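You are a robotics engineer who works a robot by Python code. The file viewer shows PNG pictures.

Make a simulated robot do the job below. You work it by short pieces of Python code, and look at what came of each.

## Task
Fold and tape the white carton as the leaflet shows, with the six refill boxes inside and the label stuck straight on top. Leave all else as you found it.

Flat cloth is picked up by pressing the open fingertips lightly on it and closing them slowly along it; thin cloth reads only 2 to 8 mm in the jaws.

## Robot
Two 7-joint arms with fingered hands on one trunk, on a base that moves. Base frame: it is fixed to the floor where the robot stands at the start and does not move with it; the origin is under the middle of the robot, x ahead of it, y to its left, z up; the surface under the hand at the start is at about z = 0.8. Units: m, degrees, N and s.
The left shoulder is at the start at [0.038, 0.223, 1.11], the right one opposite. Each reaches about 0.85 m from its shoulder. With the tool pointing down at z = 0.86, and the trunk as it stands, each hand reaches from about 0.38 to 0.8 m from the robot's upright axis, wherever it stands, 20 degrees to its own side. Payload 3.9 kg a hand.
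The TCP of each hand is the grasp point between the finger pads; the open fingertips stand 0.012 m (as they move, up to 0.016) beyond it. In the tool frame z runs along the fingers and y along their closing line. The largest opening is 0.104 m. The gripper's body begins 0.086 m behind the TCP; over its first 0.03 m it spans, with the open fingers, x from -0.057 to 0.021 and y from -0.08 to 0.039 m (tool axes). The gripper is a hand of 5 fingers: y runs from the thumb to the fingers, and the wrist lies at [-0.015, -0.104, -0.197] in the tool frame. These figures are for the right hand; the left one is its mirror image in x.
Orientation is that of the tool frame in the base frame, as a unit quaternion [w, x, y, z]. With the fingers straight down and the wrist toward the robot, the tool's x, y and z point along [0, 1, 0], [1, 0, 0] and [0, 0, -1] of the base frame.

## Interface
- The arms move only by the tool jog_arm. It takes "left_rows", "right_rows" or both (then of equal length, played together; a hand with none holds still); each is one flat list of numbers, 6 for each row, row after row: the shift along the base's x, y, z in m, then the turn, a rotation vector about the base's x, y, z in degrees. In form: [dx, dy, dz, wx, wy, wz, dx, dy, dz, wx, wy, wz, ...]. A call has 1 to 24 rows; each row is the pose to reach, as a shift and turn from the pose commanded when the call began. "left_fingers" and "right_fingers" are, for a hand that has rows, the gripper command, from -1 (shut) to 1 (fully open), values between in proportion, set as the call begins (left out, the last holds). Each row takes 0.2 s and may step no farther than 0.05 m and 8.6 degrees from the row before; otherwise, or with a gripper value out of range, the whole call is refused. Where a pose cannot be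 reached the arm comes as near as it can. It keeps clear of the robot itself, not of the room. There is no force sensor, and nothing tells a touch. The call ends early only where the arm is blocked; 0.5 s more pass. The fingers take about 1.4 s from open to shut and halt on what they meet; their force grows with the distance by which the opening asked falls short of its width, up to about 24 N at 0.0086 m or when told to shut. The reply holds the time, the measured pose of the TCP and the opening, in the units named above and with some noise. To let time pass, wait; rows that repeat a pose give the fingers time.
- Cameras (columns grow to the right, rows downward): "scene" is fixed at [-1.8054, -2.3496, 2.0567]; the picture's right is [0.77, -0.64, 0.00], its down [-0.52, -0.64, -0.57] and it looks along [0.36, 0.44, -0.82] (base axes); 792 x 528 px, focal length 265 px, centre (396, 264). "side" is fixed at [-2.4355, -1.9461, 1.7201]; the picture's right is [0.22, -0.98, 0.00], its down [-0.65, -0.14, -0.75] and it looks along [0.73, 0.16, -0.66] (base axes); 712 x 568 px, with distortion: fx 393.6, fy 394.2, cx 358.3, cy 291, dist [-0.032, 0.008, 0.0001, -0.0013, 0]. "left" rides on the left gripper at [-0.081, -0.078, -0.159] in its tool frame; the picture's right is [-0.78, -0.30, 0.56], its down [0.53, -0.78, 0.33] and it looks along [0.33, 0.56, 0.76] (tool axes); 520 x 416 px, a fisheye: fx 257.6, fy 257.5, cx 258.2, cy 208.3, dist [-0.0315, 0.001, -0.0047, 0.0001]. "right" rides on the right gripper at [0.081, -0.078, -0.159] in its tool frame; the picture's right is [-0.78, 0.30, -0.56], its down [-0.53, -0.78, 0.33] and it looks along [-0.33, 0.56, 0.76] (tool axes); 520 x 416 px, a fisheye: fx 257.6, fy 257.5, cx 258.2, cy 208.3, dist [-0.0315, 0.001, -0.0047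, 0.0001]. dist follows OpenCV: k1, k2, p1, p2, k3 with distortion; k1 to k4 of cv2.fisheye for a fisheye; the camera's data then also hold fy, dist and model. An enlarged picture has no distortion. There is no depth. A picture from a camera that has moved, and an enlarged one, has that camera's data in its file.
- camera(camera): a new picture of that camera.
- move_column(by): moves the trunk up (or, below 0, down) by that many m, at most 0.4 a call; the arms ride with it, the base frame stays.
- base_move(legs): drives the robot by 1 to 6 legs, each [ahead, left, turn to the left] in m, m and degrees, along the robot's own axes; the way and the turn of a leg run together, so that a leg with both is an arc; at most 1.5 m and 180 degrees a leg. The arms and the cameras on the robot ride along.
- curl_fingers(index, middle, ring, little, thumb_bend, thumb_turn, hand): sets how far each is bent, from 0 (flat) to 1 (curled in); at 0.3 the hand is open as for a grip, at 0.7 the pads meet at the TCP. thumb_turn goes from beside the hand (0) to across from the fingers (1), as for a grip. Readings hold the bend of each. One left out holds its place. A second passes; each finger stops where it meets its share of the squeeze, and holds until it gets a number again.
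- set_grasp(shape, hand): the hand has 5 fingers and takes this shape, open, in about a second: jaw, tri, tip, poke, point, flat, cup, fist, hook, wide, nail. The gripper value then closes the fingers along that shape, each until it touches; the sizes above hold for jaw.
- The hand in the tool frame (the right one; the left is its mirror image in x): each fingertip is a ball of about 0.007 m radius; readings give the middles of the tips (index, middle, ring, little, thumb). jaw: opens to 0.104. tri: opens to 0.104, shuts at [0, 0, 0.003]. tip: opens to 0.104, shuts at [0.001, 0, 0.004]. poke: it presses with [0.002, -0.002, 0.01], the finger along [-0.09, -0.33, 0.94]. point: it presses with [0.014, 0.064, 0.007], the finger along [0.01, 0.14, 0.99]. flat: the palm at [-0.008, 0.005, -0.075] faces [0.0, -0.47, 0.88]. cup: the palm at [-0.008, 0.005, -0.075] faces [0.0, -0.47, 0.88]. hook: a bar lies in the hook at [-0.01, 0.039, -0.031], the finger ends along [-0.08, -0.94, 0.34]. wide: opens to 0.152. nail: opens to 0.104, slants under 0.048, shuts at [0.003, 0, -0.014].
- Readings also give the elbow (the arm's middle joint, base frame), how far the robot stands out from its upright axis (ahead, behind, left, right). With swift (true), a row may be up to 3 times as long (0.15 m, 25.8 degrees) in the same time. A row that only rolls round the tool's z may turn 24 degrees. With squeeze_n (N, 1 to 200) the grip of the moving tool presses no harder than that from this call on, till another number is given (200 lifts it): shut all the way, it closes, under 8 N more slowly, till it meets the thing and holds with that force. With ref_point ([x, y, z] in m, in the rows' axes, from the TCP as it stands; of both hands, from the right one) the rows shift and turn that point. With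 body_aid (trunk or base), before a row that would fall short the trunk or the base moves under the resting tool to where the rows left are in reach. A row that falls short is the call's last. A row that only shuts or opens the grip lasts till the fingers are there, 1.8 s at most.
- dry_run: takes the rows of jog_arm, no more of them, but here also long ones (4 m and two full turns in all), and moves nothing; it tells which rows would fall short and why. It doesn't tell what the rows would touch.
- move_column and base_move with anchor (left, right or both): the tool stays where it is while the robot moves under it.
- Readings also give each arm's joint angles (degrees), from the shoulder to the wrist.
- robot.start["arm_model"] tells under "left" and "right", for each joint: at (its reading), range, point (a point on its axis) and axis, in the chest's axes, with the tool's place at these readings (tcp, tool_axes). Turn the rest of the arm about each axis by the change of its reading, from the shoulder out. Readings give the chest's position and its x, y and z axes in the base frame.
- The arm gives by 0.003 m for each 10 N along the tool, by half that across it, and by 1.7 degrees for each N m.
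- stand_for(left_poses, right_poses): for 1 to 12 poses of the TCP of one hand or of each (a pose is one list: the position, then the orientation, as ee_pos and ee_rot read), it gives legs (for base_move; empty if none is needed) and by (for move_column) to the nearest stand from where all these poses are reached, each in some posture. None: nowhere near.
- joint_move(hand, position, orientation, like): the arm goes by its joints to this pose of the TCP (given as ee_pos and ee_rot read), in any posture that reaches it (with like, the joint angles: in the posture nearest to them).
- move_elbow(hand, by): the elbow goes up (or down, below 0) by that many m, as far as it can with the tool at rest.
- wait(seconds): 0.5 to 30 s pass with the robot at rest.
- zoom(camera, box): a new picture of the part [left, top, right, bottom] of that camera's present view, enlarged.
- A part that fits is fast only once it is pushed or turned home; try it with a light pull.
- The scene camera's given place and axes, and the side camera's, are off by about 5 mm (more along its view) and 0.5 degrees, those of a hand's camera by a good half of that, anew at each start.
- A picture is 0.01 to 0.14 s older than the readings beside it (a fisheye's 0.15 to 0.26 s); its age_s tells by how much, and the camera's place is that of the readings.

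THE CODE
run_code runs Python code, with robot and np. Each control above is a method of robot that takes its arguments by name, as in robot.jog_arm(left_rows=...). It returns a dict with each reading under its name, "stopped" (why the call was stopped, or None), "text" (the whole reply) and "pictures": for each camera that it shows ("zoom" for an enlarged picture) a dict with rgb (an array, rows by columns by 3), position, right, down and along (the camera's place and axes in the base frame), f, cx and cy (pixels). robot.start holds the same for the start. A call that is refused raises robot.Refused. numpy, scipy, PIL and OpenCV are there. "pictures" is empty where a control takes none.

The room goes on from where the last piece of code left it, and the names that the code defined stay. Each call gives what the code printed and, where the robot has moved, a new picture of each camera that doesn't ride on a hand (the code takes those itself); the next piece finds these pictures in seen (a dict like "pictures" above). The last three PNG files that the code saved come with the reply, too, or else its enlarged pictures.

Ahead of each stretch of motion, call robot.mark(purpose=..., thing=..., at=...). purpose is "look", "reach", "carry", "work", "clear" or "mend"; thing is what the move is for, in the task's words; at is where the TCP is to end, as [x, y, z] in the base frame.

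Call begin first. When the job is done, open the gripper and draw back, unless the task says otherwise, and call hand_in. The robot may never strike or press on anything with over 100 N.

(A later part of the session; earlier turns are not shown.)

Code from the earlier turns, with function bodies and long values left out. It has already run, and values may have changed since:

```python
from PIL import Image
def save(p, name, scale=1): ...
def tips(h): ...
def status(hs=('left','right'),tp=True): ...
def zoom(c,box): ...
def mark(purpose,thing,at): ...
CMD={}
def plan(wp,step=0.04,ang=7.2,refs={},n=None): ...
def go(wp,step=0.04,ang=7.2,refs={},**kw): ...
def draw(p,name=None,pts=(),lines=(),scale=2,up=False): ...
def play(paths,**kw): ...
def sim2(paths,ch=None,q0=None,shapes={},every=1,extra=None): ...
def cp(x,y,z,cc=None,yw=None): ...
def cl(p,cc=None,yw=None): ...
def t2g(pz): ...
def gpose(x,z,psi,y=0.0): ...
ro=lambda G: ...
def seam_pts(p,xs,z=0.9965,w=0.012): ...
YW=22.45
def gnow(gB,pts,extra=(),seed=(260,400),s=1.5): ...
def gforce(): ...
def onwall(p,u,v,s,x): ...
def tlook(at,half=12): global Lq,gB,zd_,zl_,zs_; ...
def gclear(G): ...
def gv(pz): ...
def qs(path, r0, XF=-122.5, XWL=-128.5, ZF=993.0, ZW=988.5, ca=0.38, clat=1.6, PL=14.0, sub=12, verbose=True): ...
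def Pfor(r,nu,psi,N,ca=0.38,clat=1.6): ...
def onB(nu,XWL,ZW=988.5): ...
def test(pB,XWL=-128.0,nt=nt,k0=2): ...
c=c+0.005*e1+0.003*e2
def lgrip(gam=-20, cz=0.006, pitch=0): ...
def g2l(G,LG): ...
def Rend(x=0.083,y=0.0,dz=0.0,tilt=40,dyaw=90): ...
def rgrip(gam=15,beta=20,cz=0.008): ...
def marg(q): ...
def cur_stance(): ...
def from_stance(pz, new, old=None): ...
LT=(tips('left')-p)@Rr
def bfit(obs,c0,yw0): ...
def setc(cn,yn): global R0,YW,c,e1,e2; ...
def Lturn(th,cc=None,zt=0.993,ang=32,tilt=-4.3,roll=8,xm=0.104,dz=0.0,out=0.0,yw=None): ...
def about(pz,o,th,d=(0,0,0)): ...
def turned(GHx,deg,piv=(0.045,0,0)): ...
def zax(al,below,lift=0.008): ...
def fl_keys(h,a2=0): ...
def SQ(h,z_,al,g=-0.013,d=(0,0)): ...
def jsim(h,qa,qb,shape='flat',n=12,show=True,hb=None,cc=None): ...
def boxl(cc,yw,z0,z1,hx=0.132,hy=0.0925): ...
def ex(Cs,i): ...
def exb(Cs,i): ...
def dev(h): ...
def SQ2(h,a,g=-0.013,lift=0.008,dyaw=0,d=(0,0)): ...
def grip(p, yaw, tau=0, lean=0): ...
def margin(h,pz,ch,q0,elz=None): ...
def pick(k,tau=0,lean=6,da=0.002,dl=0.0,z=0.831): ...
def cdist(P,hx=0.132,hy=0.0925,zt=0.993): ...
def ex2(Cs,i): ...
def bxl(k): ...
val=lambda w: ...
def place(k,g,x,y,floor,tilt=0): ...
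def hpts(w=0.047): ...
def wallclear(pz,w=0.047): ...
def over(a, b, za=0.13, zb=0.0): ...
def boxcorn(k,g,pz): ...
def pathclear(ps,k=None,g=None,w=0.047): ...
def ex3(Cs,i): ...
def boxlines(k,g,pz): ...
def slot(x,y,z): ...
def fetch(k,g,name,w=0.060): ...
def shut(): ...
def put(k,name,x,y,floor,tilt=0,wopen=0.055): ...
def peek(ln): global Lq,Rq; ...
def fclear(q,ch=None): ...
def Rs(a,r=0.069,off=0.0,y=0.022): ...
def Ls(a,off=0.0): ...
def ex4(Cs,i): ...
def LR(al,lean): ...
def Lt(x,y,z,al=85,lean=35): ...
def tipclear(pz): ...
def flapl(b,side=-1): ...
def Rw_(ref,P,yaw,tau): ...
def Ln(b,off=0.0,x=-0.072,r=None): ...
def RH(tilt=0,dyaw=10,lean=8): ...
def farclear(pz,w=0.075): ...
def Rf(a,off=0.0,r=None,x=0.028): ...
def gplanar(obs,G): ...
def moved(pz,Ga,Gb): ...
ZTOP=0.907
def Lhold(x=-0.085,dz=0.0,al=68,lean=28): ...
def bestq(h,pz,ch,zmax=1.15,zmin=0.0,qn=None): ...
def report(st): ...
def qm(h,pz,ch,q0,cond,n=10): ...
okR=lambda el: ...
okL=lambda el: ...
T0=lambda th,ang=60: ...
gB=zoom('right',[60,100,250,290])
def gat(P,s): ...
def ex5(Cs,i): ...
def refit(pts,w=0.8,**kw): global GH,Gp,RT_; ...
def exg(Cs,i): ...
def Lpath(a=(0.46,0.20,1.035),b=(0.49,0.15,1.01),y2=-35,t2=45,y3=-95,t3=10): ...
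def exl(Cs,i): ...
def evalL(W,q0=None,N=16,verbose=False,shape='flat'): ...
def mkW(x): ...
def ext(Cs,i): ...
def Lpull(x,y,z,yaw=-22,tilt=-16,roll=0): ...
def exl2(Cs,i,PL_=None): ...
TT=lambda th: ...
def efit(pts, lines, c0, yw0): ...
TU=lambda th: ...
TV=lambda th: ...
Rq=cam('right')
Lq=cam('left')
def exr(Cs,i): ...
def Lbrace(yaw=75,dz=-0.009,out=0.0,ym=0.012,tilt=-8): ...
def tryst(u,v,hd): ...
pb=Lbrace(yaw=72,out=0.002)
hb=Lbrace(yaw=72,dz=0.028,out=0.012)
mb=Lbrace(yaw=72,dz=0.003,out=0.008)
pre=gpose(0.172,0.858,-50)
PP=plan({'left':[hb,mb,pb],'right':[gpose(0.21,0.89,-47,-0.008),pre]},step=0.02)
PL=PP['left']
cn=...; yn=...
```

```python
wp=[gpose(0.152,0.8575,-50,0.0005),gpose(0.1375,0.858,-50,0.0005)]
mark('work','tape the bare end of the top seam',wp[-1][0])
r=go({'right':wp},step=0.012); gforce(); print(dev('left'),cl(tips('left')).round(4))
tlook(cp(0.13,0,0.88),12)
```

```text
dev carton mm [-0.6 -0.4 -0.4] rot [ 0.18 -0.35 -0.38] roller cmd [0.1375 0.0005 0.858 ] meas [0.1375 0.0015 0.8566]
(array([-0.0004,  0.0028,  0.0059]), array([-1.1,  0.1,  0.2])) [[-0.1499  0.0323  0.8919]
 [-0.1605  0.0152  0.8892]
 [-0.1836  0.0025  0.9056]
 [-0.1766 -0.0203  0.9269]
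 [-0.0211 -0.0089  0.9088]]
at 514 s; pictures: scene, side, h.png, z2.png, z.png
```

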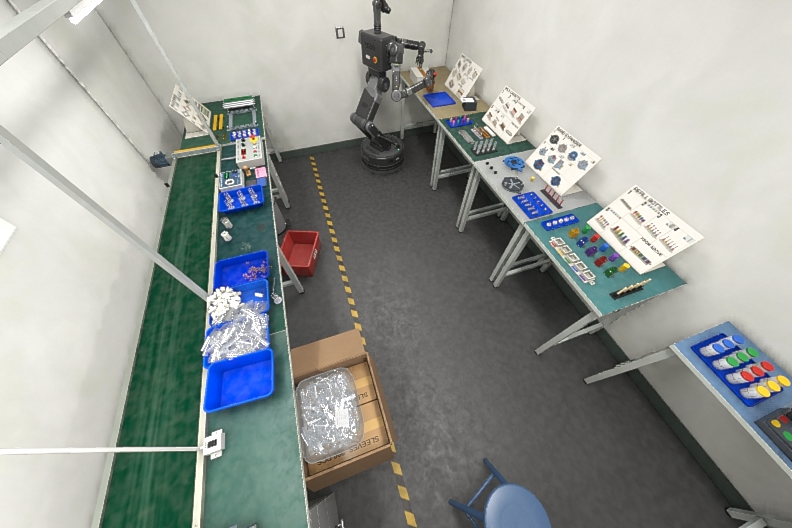

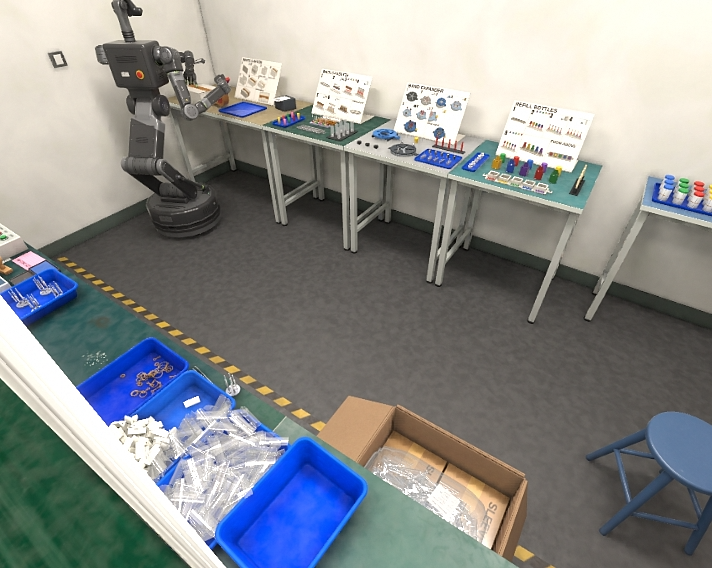

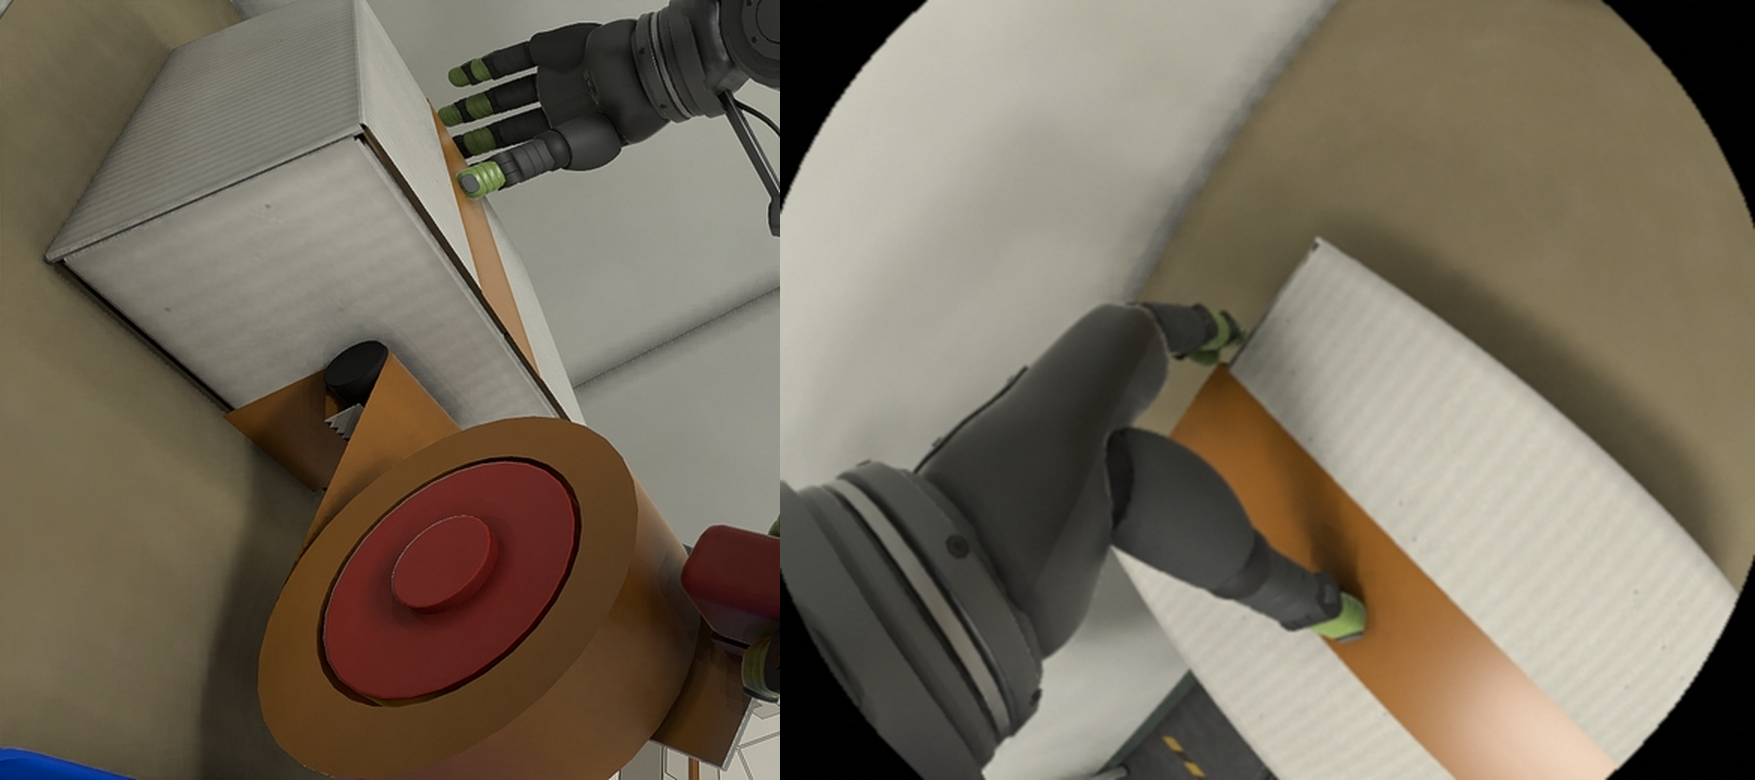

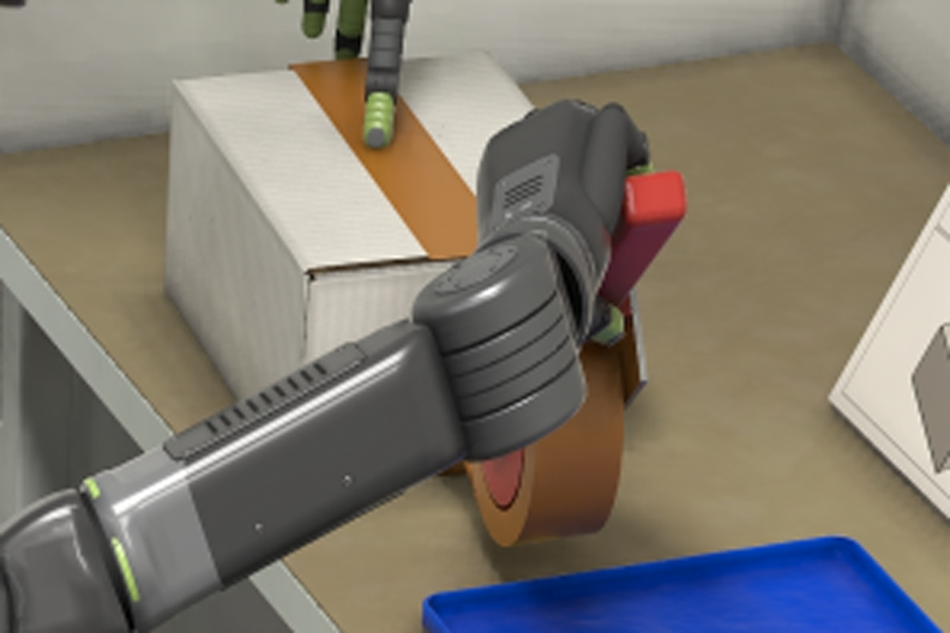

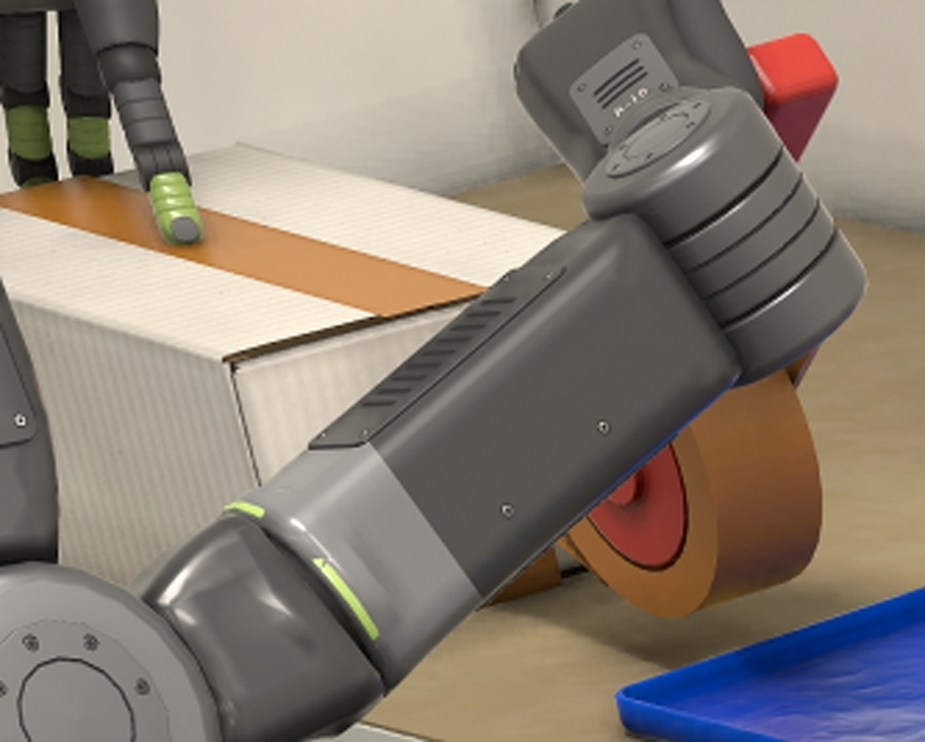

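```python
Gp=gnow(gB,{'rol':(356,368),'bt':(325,422),'hub':(442,561),'pc':(720,768)},seed=(280,400))
wp=[gpose(0.137,0.868,-49,0.0005),gpose(0.137,0.880,-47.5,0.0005)]
r=go({'right':wp},step=0.007); gforce()
tlook(cp(0.13,0,0.88),12)
```

```text
res [0.3 0.3 0.8 0.2] [-0.   0.3  0.   0.1 -0.3 -0.1  0.3  0.3 -0.1 -0.  -0.3  0.  -0.2 -0.   0.1 -0.2]
turn in hand [-1.2 -0.1  1.1] roller [0.1418 0.0014 0.8521] axes [[-0.749, 0.006, -0.662], [0.662, 0.019, -0.749], [0.008, -1.0, -0.018]]
dev carton mm [-1.   1.5  1.5] rot [-0.13  0.   -0.02] roller cmd [0.137  0.0005 0.88  ] meas [0.136  0.0018 0.8815]
at 516 s; pictures: scene, side, h.png, z2.png, z.png
```

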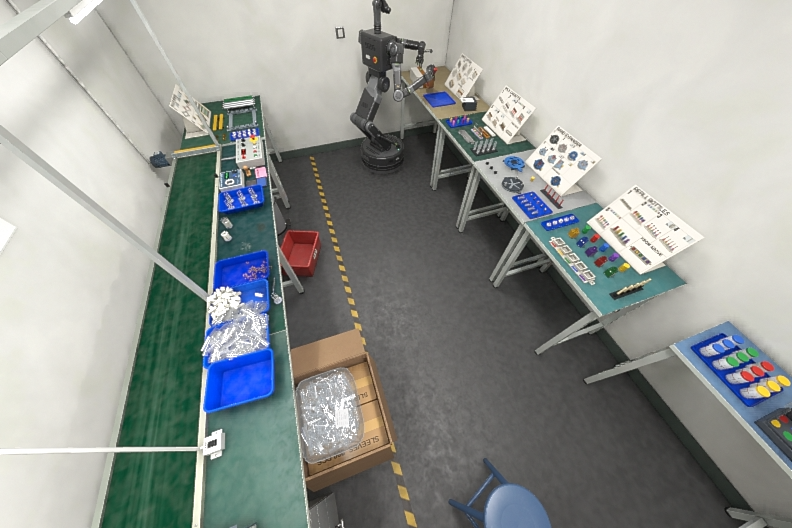

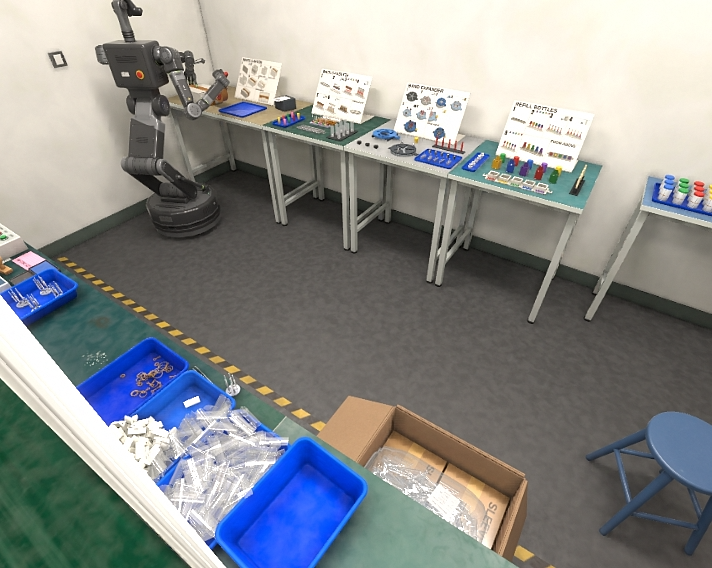

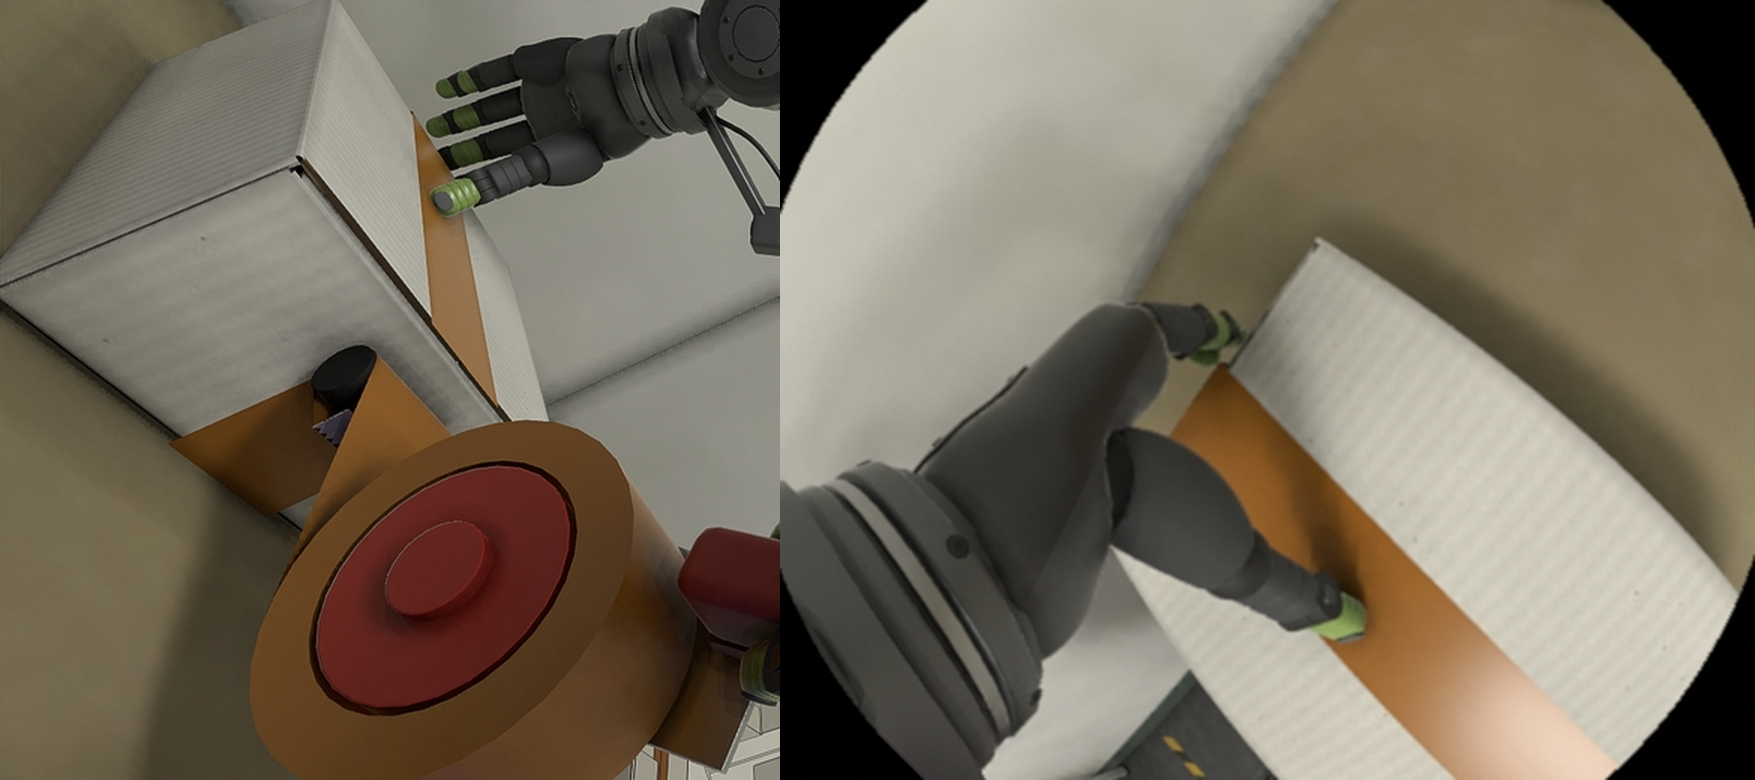

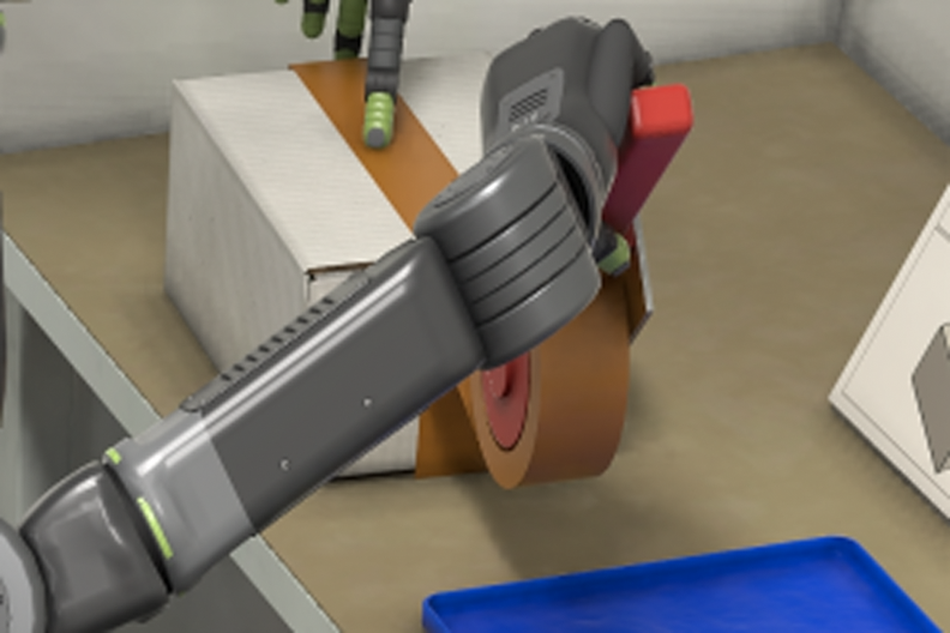

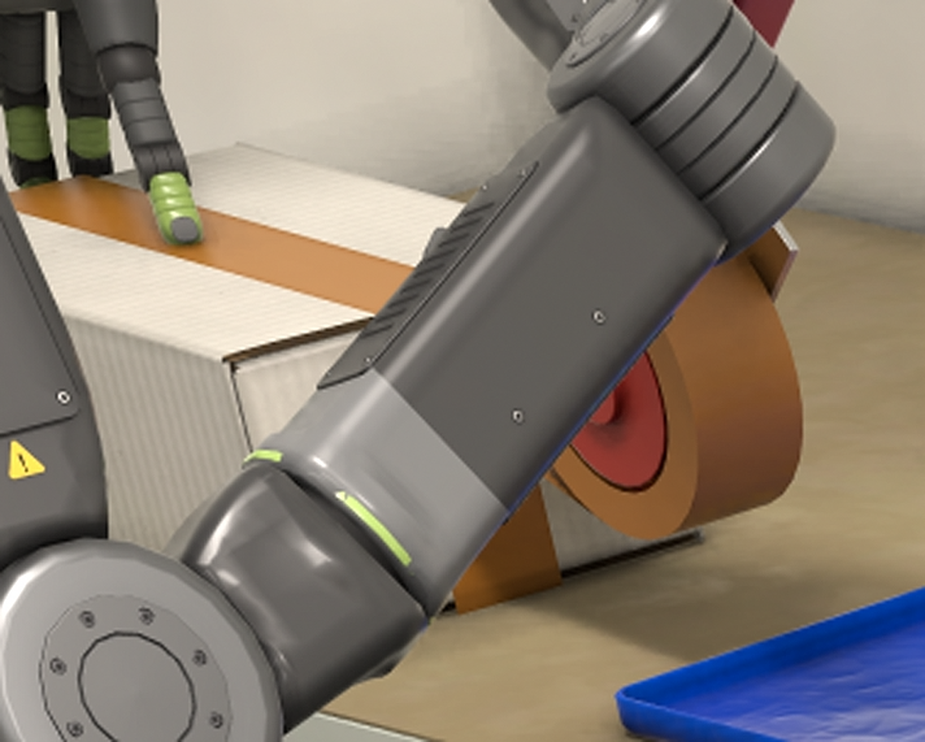

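```python
Gp=gnow(gB,{'rol':(343,373),'bt':(313,428),'hub':(437,568),'pc':(718,769)},seed=(275,400))
zb=zoom('right',[118,175,168,225]); save(zb,'z2.png',1.6)
print(onwall(gB,312,381,1.5,0.132)); status(('right',))
```

```text
res [0.3 0.4 1.1 0. ] [ 0.2 -0.  -0.1  0.1 -0.1  0.1 -0.   0.5 -0.1 -0.  -0.2  0.1 -0.3 -0.3  0.1  0.2 -0.1]
turn in hand [-1.6 -0.6  2.3] roller [ 0.1419 -0.0006  0.8726] axes [[-0.71, -0.011, -0.704], [0.704, 0.026, -0.71], [0.026, -1.0, -0.011]]
[ 0.132  -0.022   0.8568]
right tcp [ 0.4407 -0.1519  0.9917] q [-16  16  42 124  97 -63 -86] elbow [ 0.034 -0.308  0.914] bend [0.71, 0.72, 0.73, 0.77, 0.7, 1.0] w 0.0185
   tips [[0.438, -0.1445, 0.9902], [0.4489, -0.1537, 0.9991], [0.4566, -0.1666, 1.0089], [0.4555, -0.1847, 1.0188], [0.4453, -0.1709, 0.9715]]
t 515.7 robot [-0.036  0.017] 24.2 chest [-0.063  0.003  1.216] pitch 0.9 [-0.33, 0.062]
at 516 s; pictures: z2.png
```

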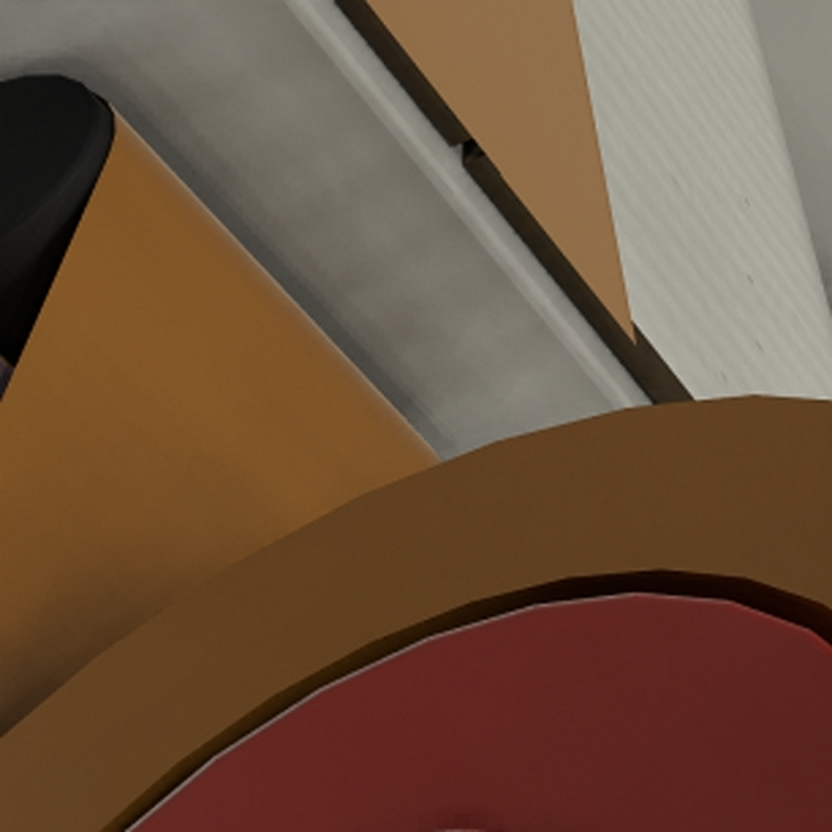

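```python
zb=zoom('right',[95,172,145,222]); save(zb,'z2.png',1.6)
```

```text
at 516 s; pictures: z2.png
```

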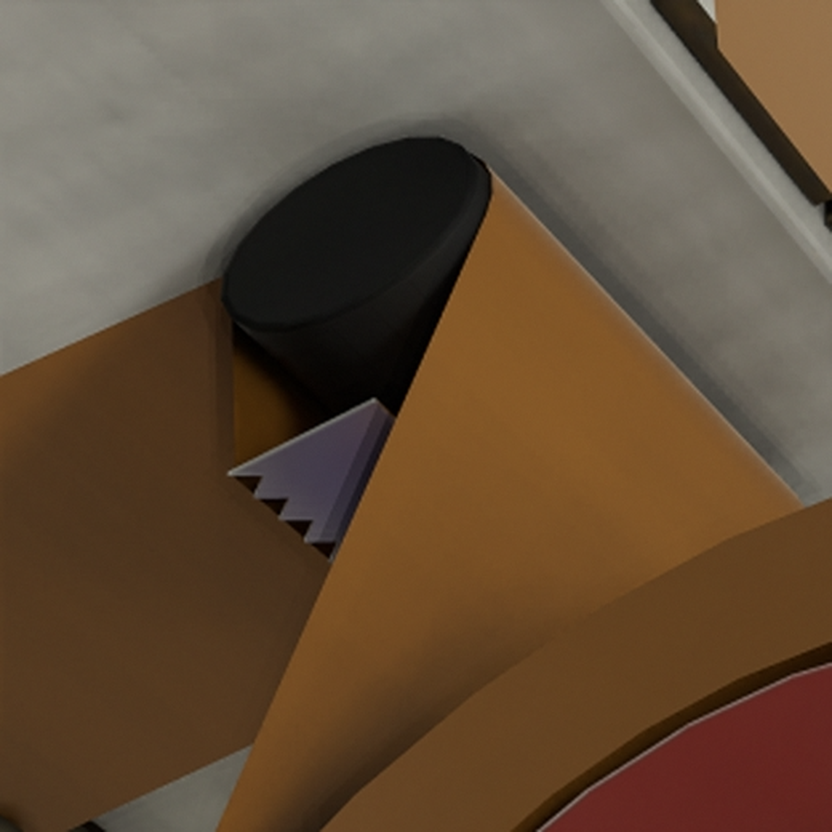

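```python
refit({'rol':(343,373),'bt':(313,428),'hub':(437,568),'pc':(718,769)},w=1.0,seed=(275,400))
wp=[gpose(0.1465,0.867,-48.5,0.0005),gpose(0.1455,0.860,-51,0.0005),gpose(0.133,0.861,-52,0.0005)]
mark('mend','tape gun: the tape had not taken hold on the end wall',wp[-1][0])
r=go({'right':wp},step=0.009,ang=3); gforce(); print(dev('left'))
tlook(cp(0.13,0,0.88),12)
zb=zoom('right',[90,172,140,222]); save(zb,'z2.png',1.2)
```

```text
res [0.3 0.4 1.1 0. ] [ 0.2 -0.  -0.1  0.1 -0.1  0.1 -0.   0.5 -0.1 -0.  -0.2  0.1 -0.3 -0.3  0.1  0.2 -0.1]
turn in hand [-1.6 -0.6  2.3] roller [ 0.1419 -0.0006  0.8726] axes [[-0.71, -0.011, -0.704], [0.704, 0.026, -0.71], [0.026, -1.0, -0.011]]
psi -45.2
dev carton mm [-1.   1.5  1.5] rot [-0.13  0.   -0.02] roller cmd [ 0.1429 -0.0019  0.8711] meas [ 0.1419 -0.0006  0.8726]
dev carton mm [1.7 0.8 1.5] rot [ 0.11 -0.78 -0.08] roller cmd [0.133  0.0005 0.861 ] meas [0.136  0.0017 0.8603]
(array([-0.0002,  0.0019,  0.0056]), array([-1.1,  0.1,  0.2]))
at 518 s; pictures: scene, side, h.png, z.png, z2.png
```

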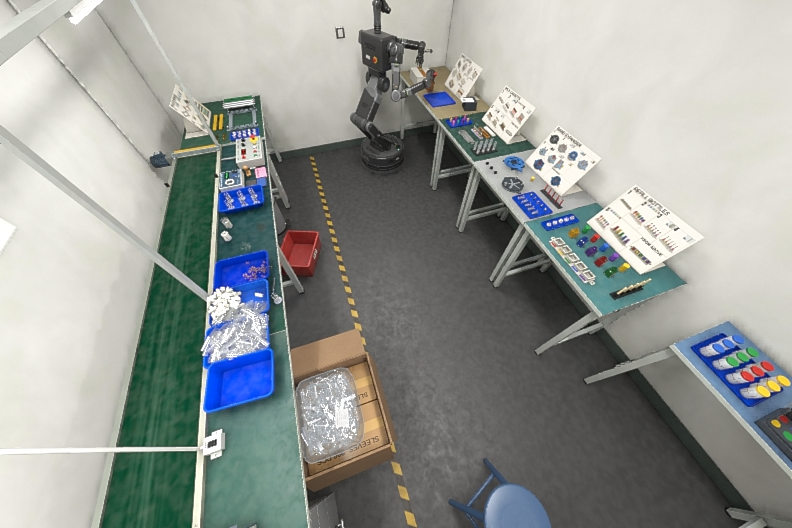

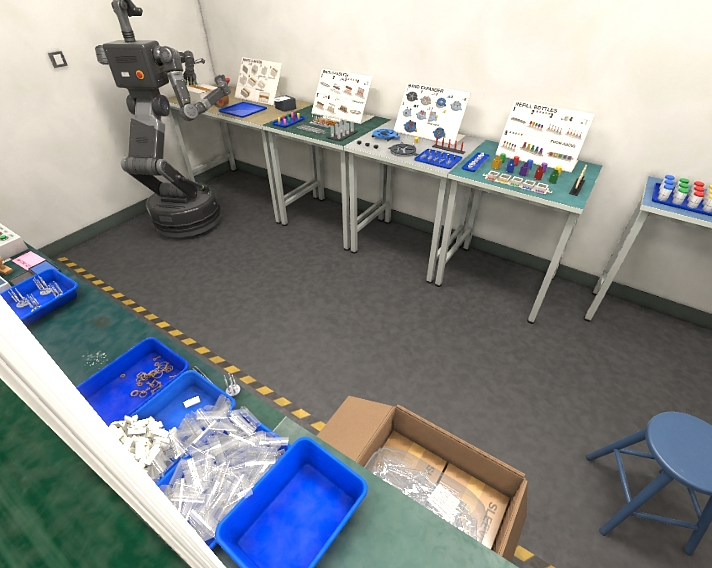

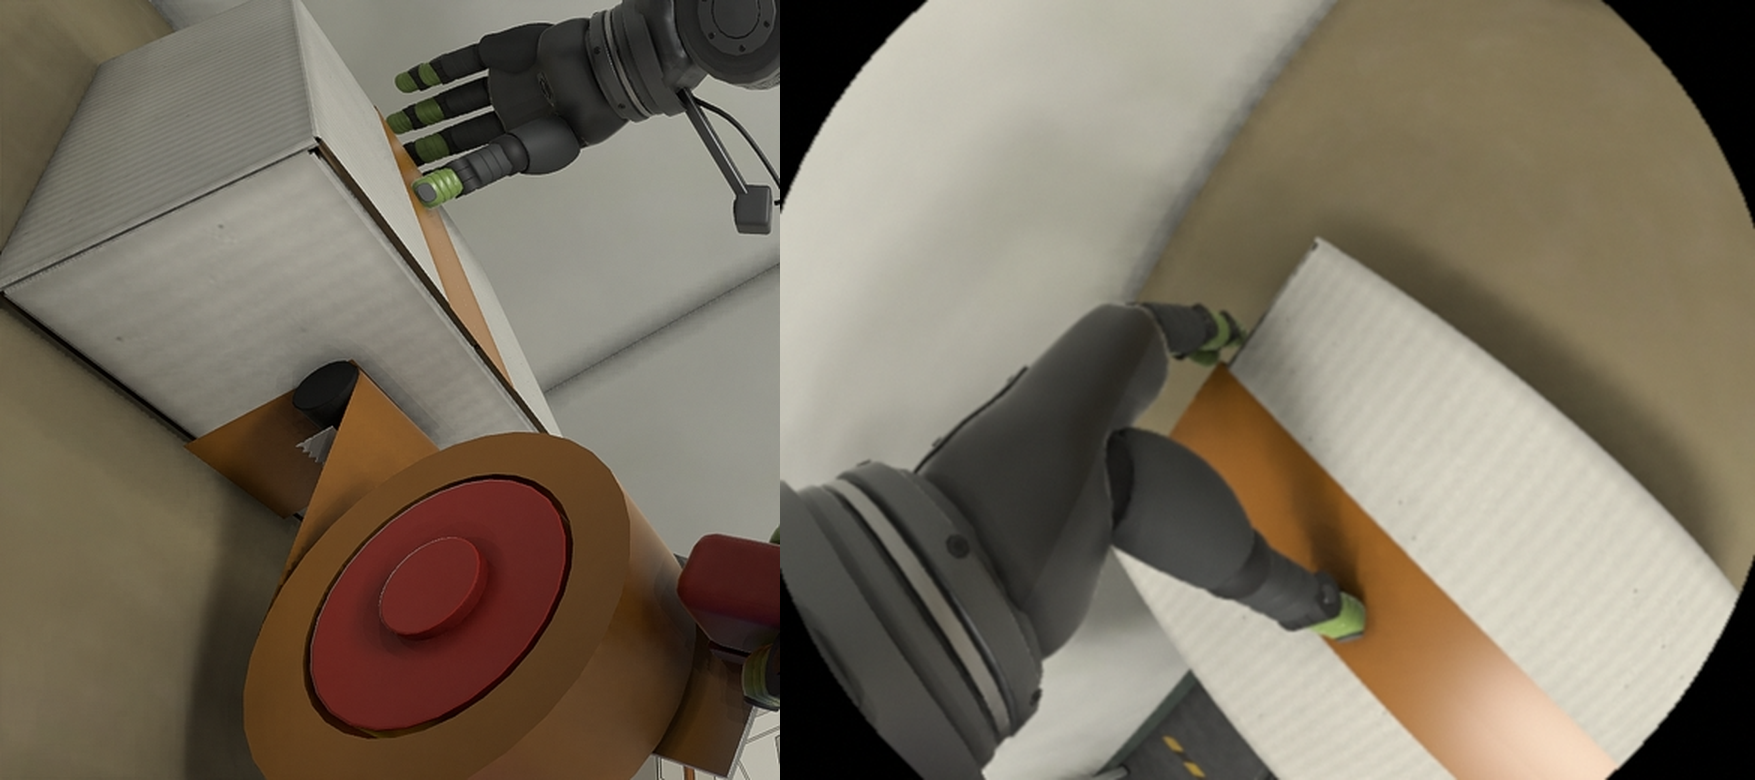

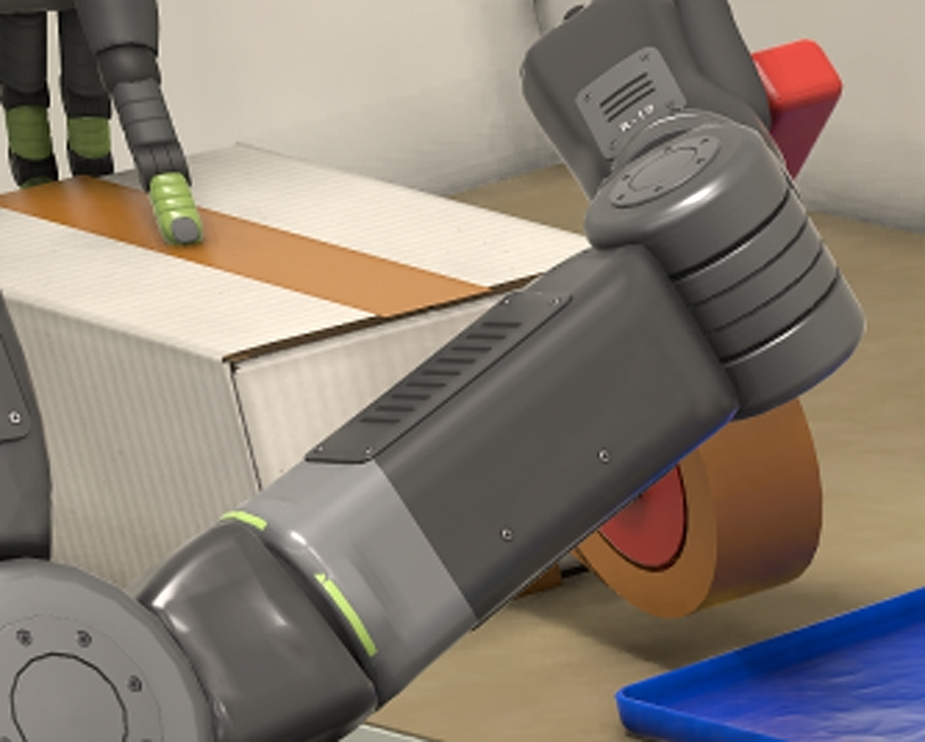

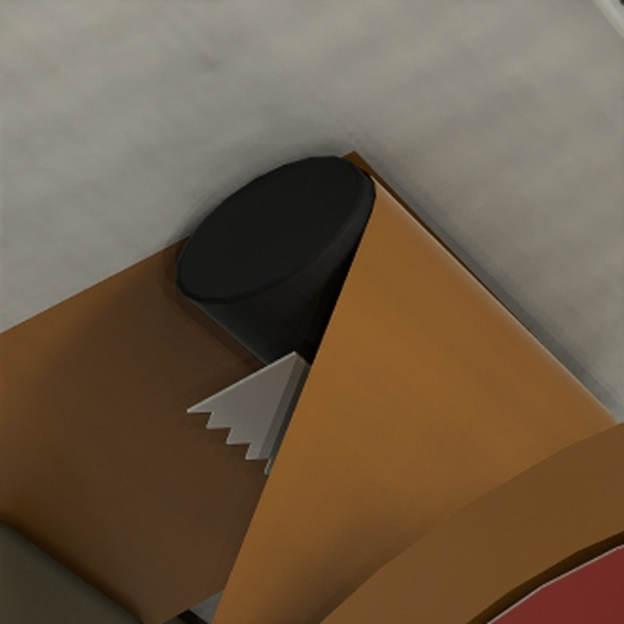

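```python
refit({'rol':(325,392),'bt':(296,447),'hub':(432,586),'pc':(727,777)},w=1.0,seed=(270,410))
print(onwall(gB,352,361,1.5,0.132))
Gc=t2g(CMD['right']); xc=cl(ro(Gc)); print('cmd',xc.round(4))
X=min(xc[0],0.1385)-0.0005
wp=[gpose(X,0.868,-48,0.0005),gpose(X,0.880,-46.5,0.0005),gpose(X,0.893,-44.5,0.0005)]
mark('work','tape up the end wall and onto the top seam',gpose(0.09,0.9125,-9)[0])
r=go({'right':wp},step=0.007,ang=3); gforce(); print(dev('left'))
tlook(cp(0.13,0,0.88),12)
zb=zoom('right',[85,172,140,227]); save(zb,'z2.png',1.2)
```

```text
res [0.6 0.8 1.2 0.1] [ 0.5  0.  -0.2  0.3 -0.  -0.  -0.1  0.3 -0.2  0.2 -0.2 -0.2 -0.1 -0.1 -0.2 -0.1 -0.3]
turn in hand [-0.2  0.6  2.7] roller [0.1441 0.0032 0.8512] axes [[-0.749, 0.012, -0.662], [0.662, 0.004, -0.749], [-0.006, -1.0, -0.011]]
psi -48.5
dev carton mm [1.7 0.8 1.5] rot [ 0.11 -0.78 -0.08] roller cmd [0.1409 0.002  0.8518] meas [0.1441 0.0032 0.8512]
[ 0.132  -0.0206  0.8616]
cmd [0.1409 0.002  0.8518]
dev carton mm [-0.4  0.5  0.3] rot [-0.09 -1.09 -0.12] roller cmd [0.138  0.0005 0.893 ] meas [0.14   0.0011 0.8905]
(array([-0.0003,  0.0022,  0.0054]), array([-1.1,  0.1,  0.2]))
at 520 s; pictures: scene, side, h.png, z.png, z2.png
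```

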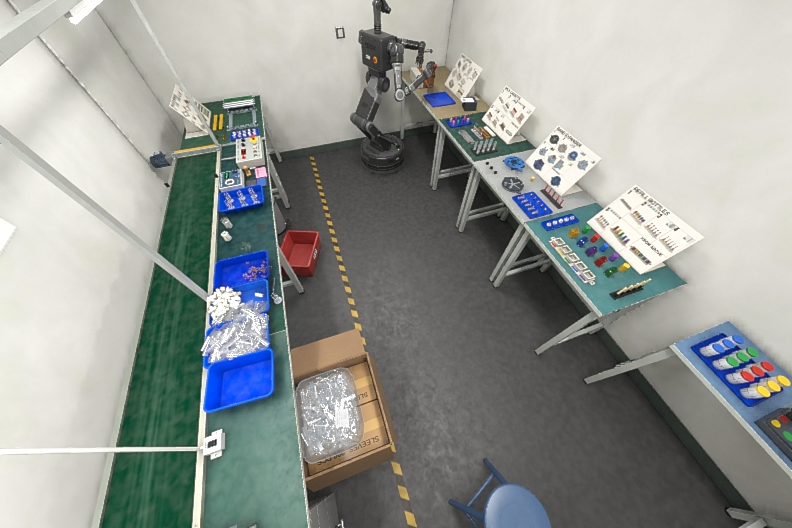

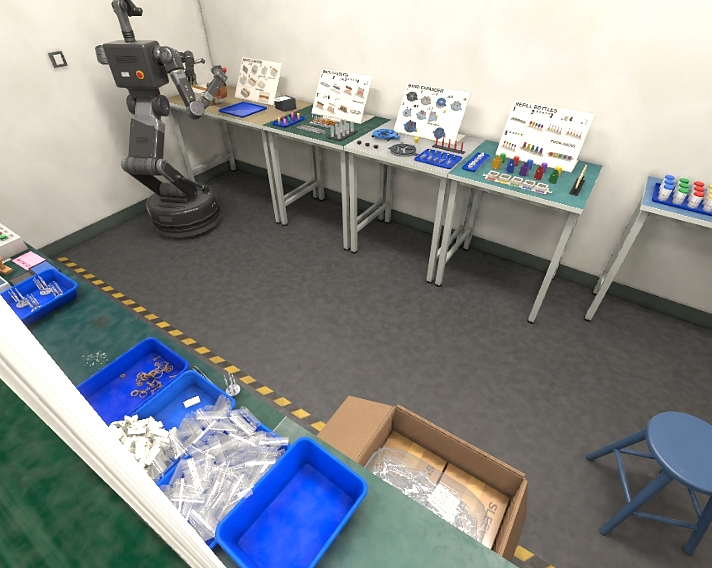

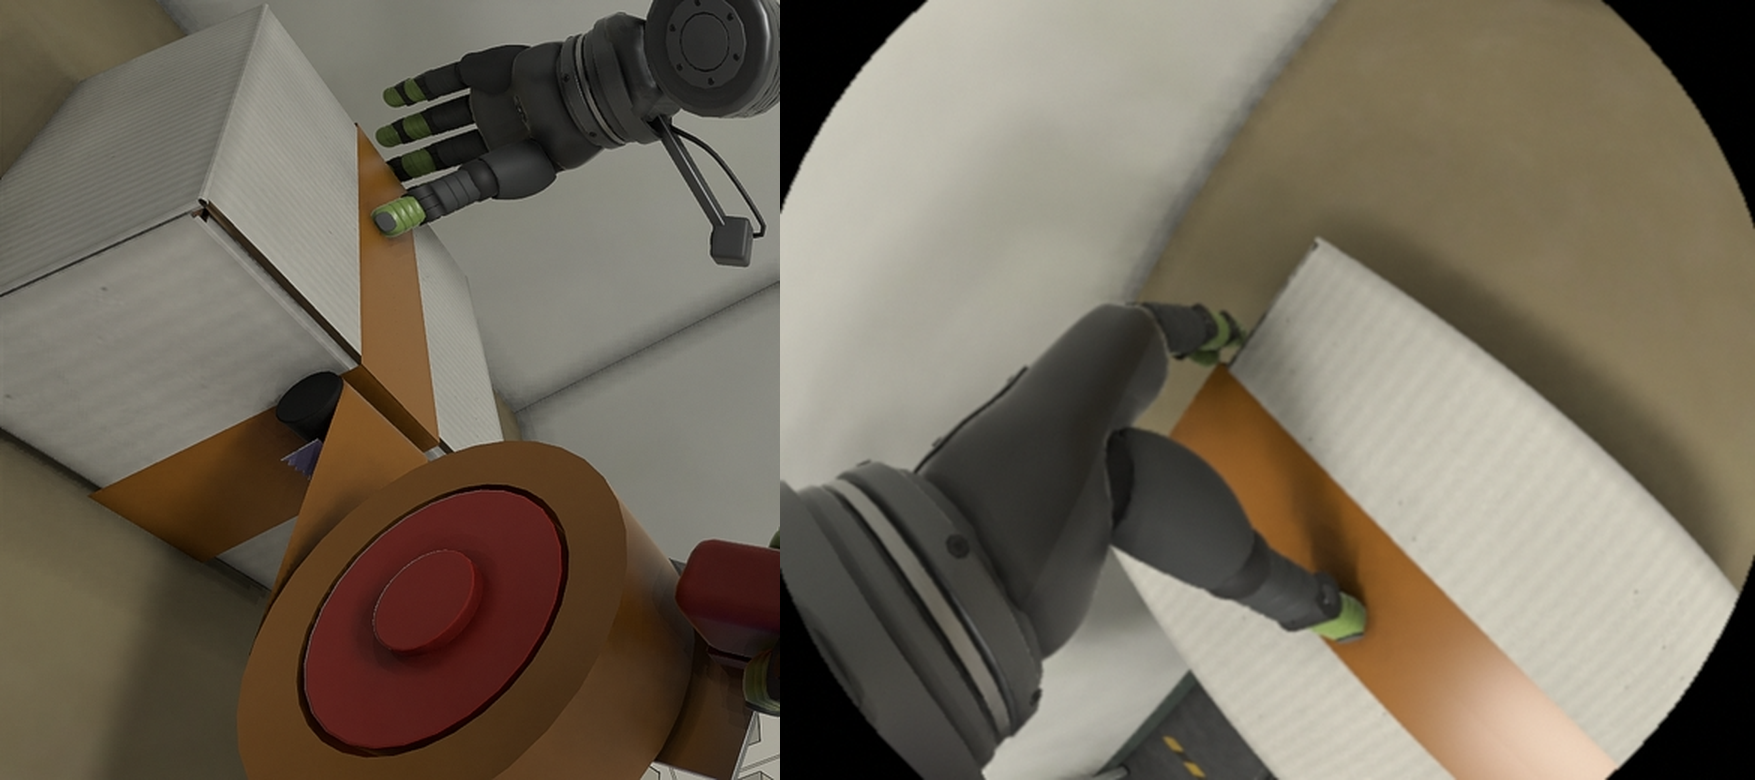

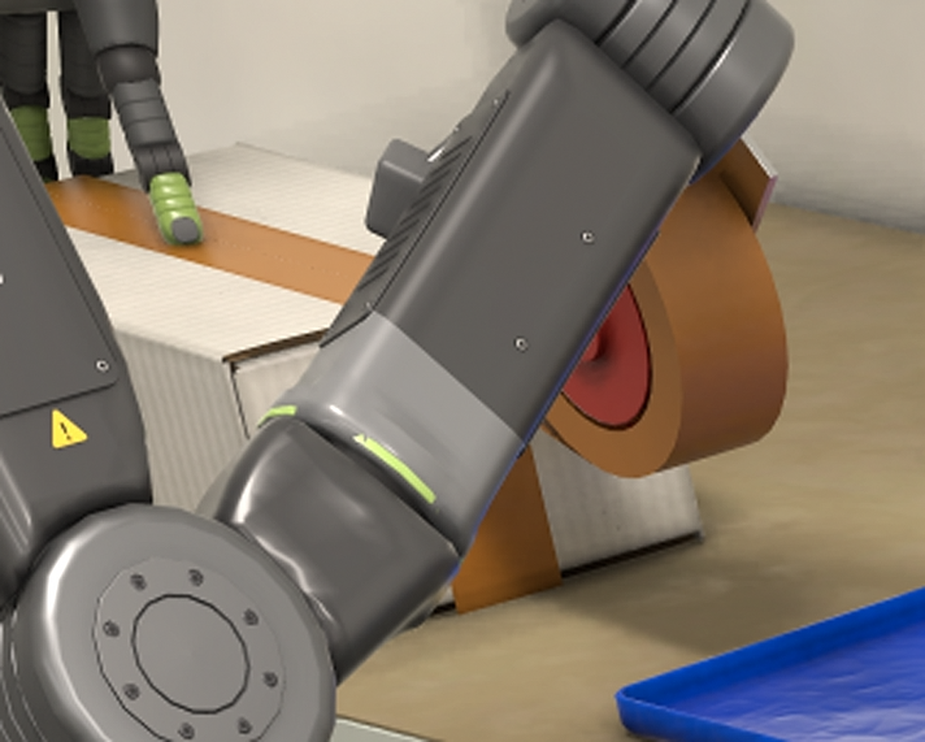

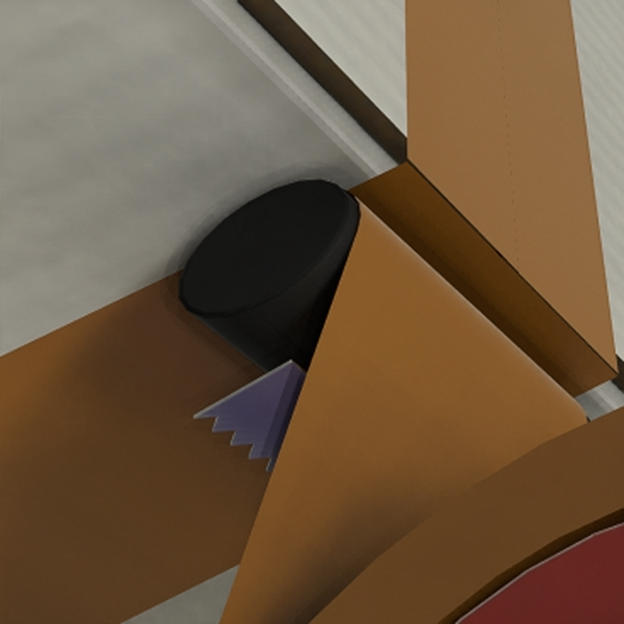

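```python
refit({'rol':(309,400),'bt':(281,459),'hub':(427,600)},w=0.8,seed=(265,420))
wp=[gpose(*k,0.0005) for k in [(0.1392,0.897,-41),(0.1385,0.906,-37),(0.1365,0.9125,-32),(0.132,0.916,-27),(0.125,0.9155,-23),(0.115,0.913,-21),(0.095,0.911,-21)]]
PR=plan({'right':wp},step=0.008,ang=3.5)['right']
q2=sim2({'right':PR},extra=exr,every=2)
r=play({'right':PR}); gforce(); print(dev('left'))
tlook(cp(0.11,0,0.90),12)
```

```text
res [0.3 0.5 1.2] [ 0.1 -0.  -0.1 -0.1  0.1 -0.1  0.1  0.4  0.  -0.1  0.1 -0.5 -0.1 -0.3  0.   0.3 -0.2]
turn in hand [-1.3 -1.1  1.1] roller [ 0.1407 -0.0004  0.8866] axes [[-0.673, -0.018, -0.74], [0.739, 0.02, -0.673], [0.027, -1.0, -0.001]]
psi -42.3
dev carton mm [-0.4  0.5  0.3] rot [-0.09 -1.09 -0.12] roller cmd [ 0.1385 -0.0007  0.8898] meas [ 0.1405 -0.0001  0.8874]
0 r [-18  21  40 128  95 -56 -77] e0.000 el[ 0.04 -0.33  0.92]  | 0.227 fore-fing x 0.139 gun-L 0.167 thumb-roller leaf 0.211
2 r [-18  23  40 131  89 -55 -70] e0.000 el[ 0.05 -0.35  0.93]  | 0.218 fore-fing x 0.139 gun-L 0.166 thumb-roller leaf 0.218
4 r [-16  27  39 134  84 -55 -64] e0.000 el[ 0.06 -0.36  0.94]  | 0.207 fore-fing x 0.139 gun-L 0.166 thumb-roller leaf 0.224
6 r [-14  31  37 136  79 -57 -56] e0.000 el[ 0.09 -0.37  0.94]  | 0.194 fore-fing x 0.138 gun-L 0.164 thumb-roller leaf 0.228
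8 r [-11  35  34 138  73 -59 -49] e0.000 el[ 0.11 -0.38  0.95]  | 0.180 fore-fing x 0.136 gun-L 0.163 thumb-roller leaf 0.230
10 r [ -7  39  30 140  68 -62 -43] e0.000 el[ 0.14 -0.38  0.96]  | 0.165 fore-fing x 0.132 gun-L 0.159 thumb-roller leaf 0.231
12 r [ -1  42  24 141  63 -65 -37] e0.000 el[ 0.16 -0.39  0.98]  | 0.149 fore-fing x 0.127 gun-L 0.154 thumb-roller leaf 0.230
14 r [  4  44  17 141  59 -67 -33] e0.000 el[ 0.19 -0.38  0.98]  | 0.131 fore-fing x 0.119 gun-L 0.146 thumb-roller leaf 0.228
16 r [  8  44  12 141  55 -68 -30] e0.000 el[ 0.2  -0.37  0.98]  | 0.116 fore-fing x 0.105 gun-L 0.132 thumb-roller leaf 0.227
18 r [ 10  43   9 141  53 -68 -29] e0.000 el[ 0.21 -0.37  0.98]  | 0.106 fore-fing x 0.095 gun-L 0.122 thumb-roller leaf 0.226
dev carton mm [-1.7  0.8  1.3] rot [-0.17  0.07 -0.09] roller cmd [0.095  0.0005 0.911 ] meas [0.0931 0.0009 0.9124]
(array([-0.0013,  0.0024,  0.0052]), array([-1.2,  0.1,  0.3]))
at 524 s; pictures: scene, side, h.png, z2.png, z.png
```

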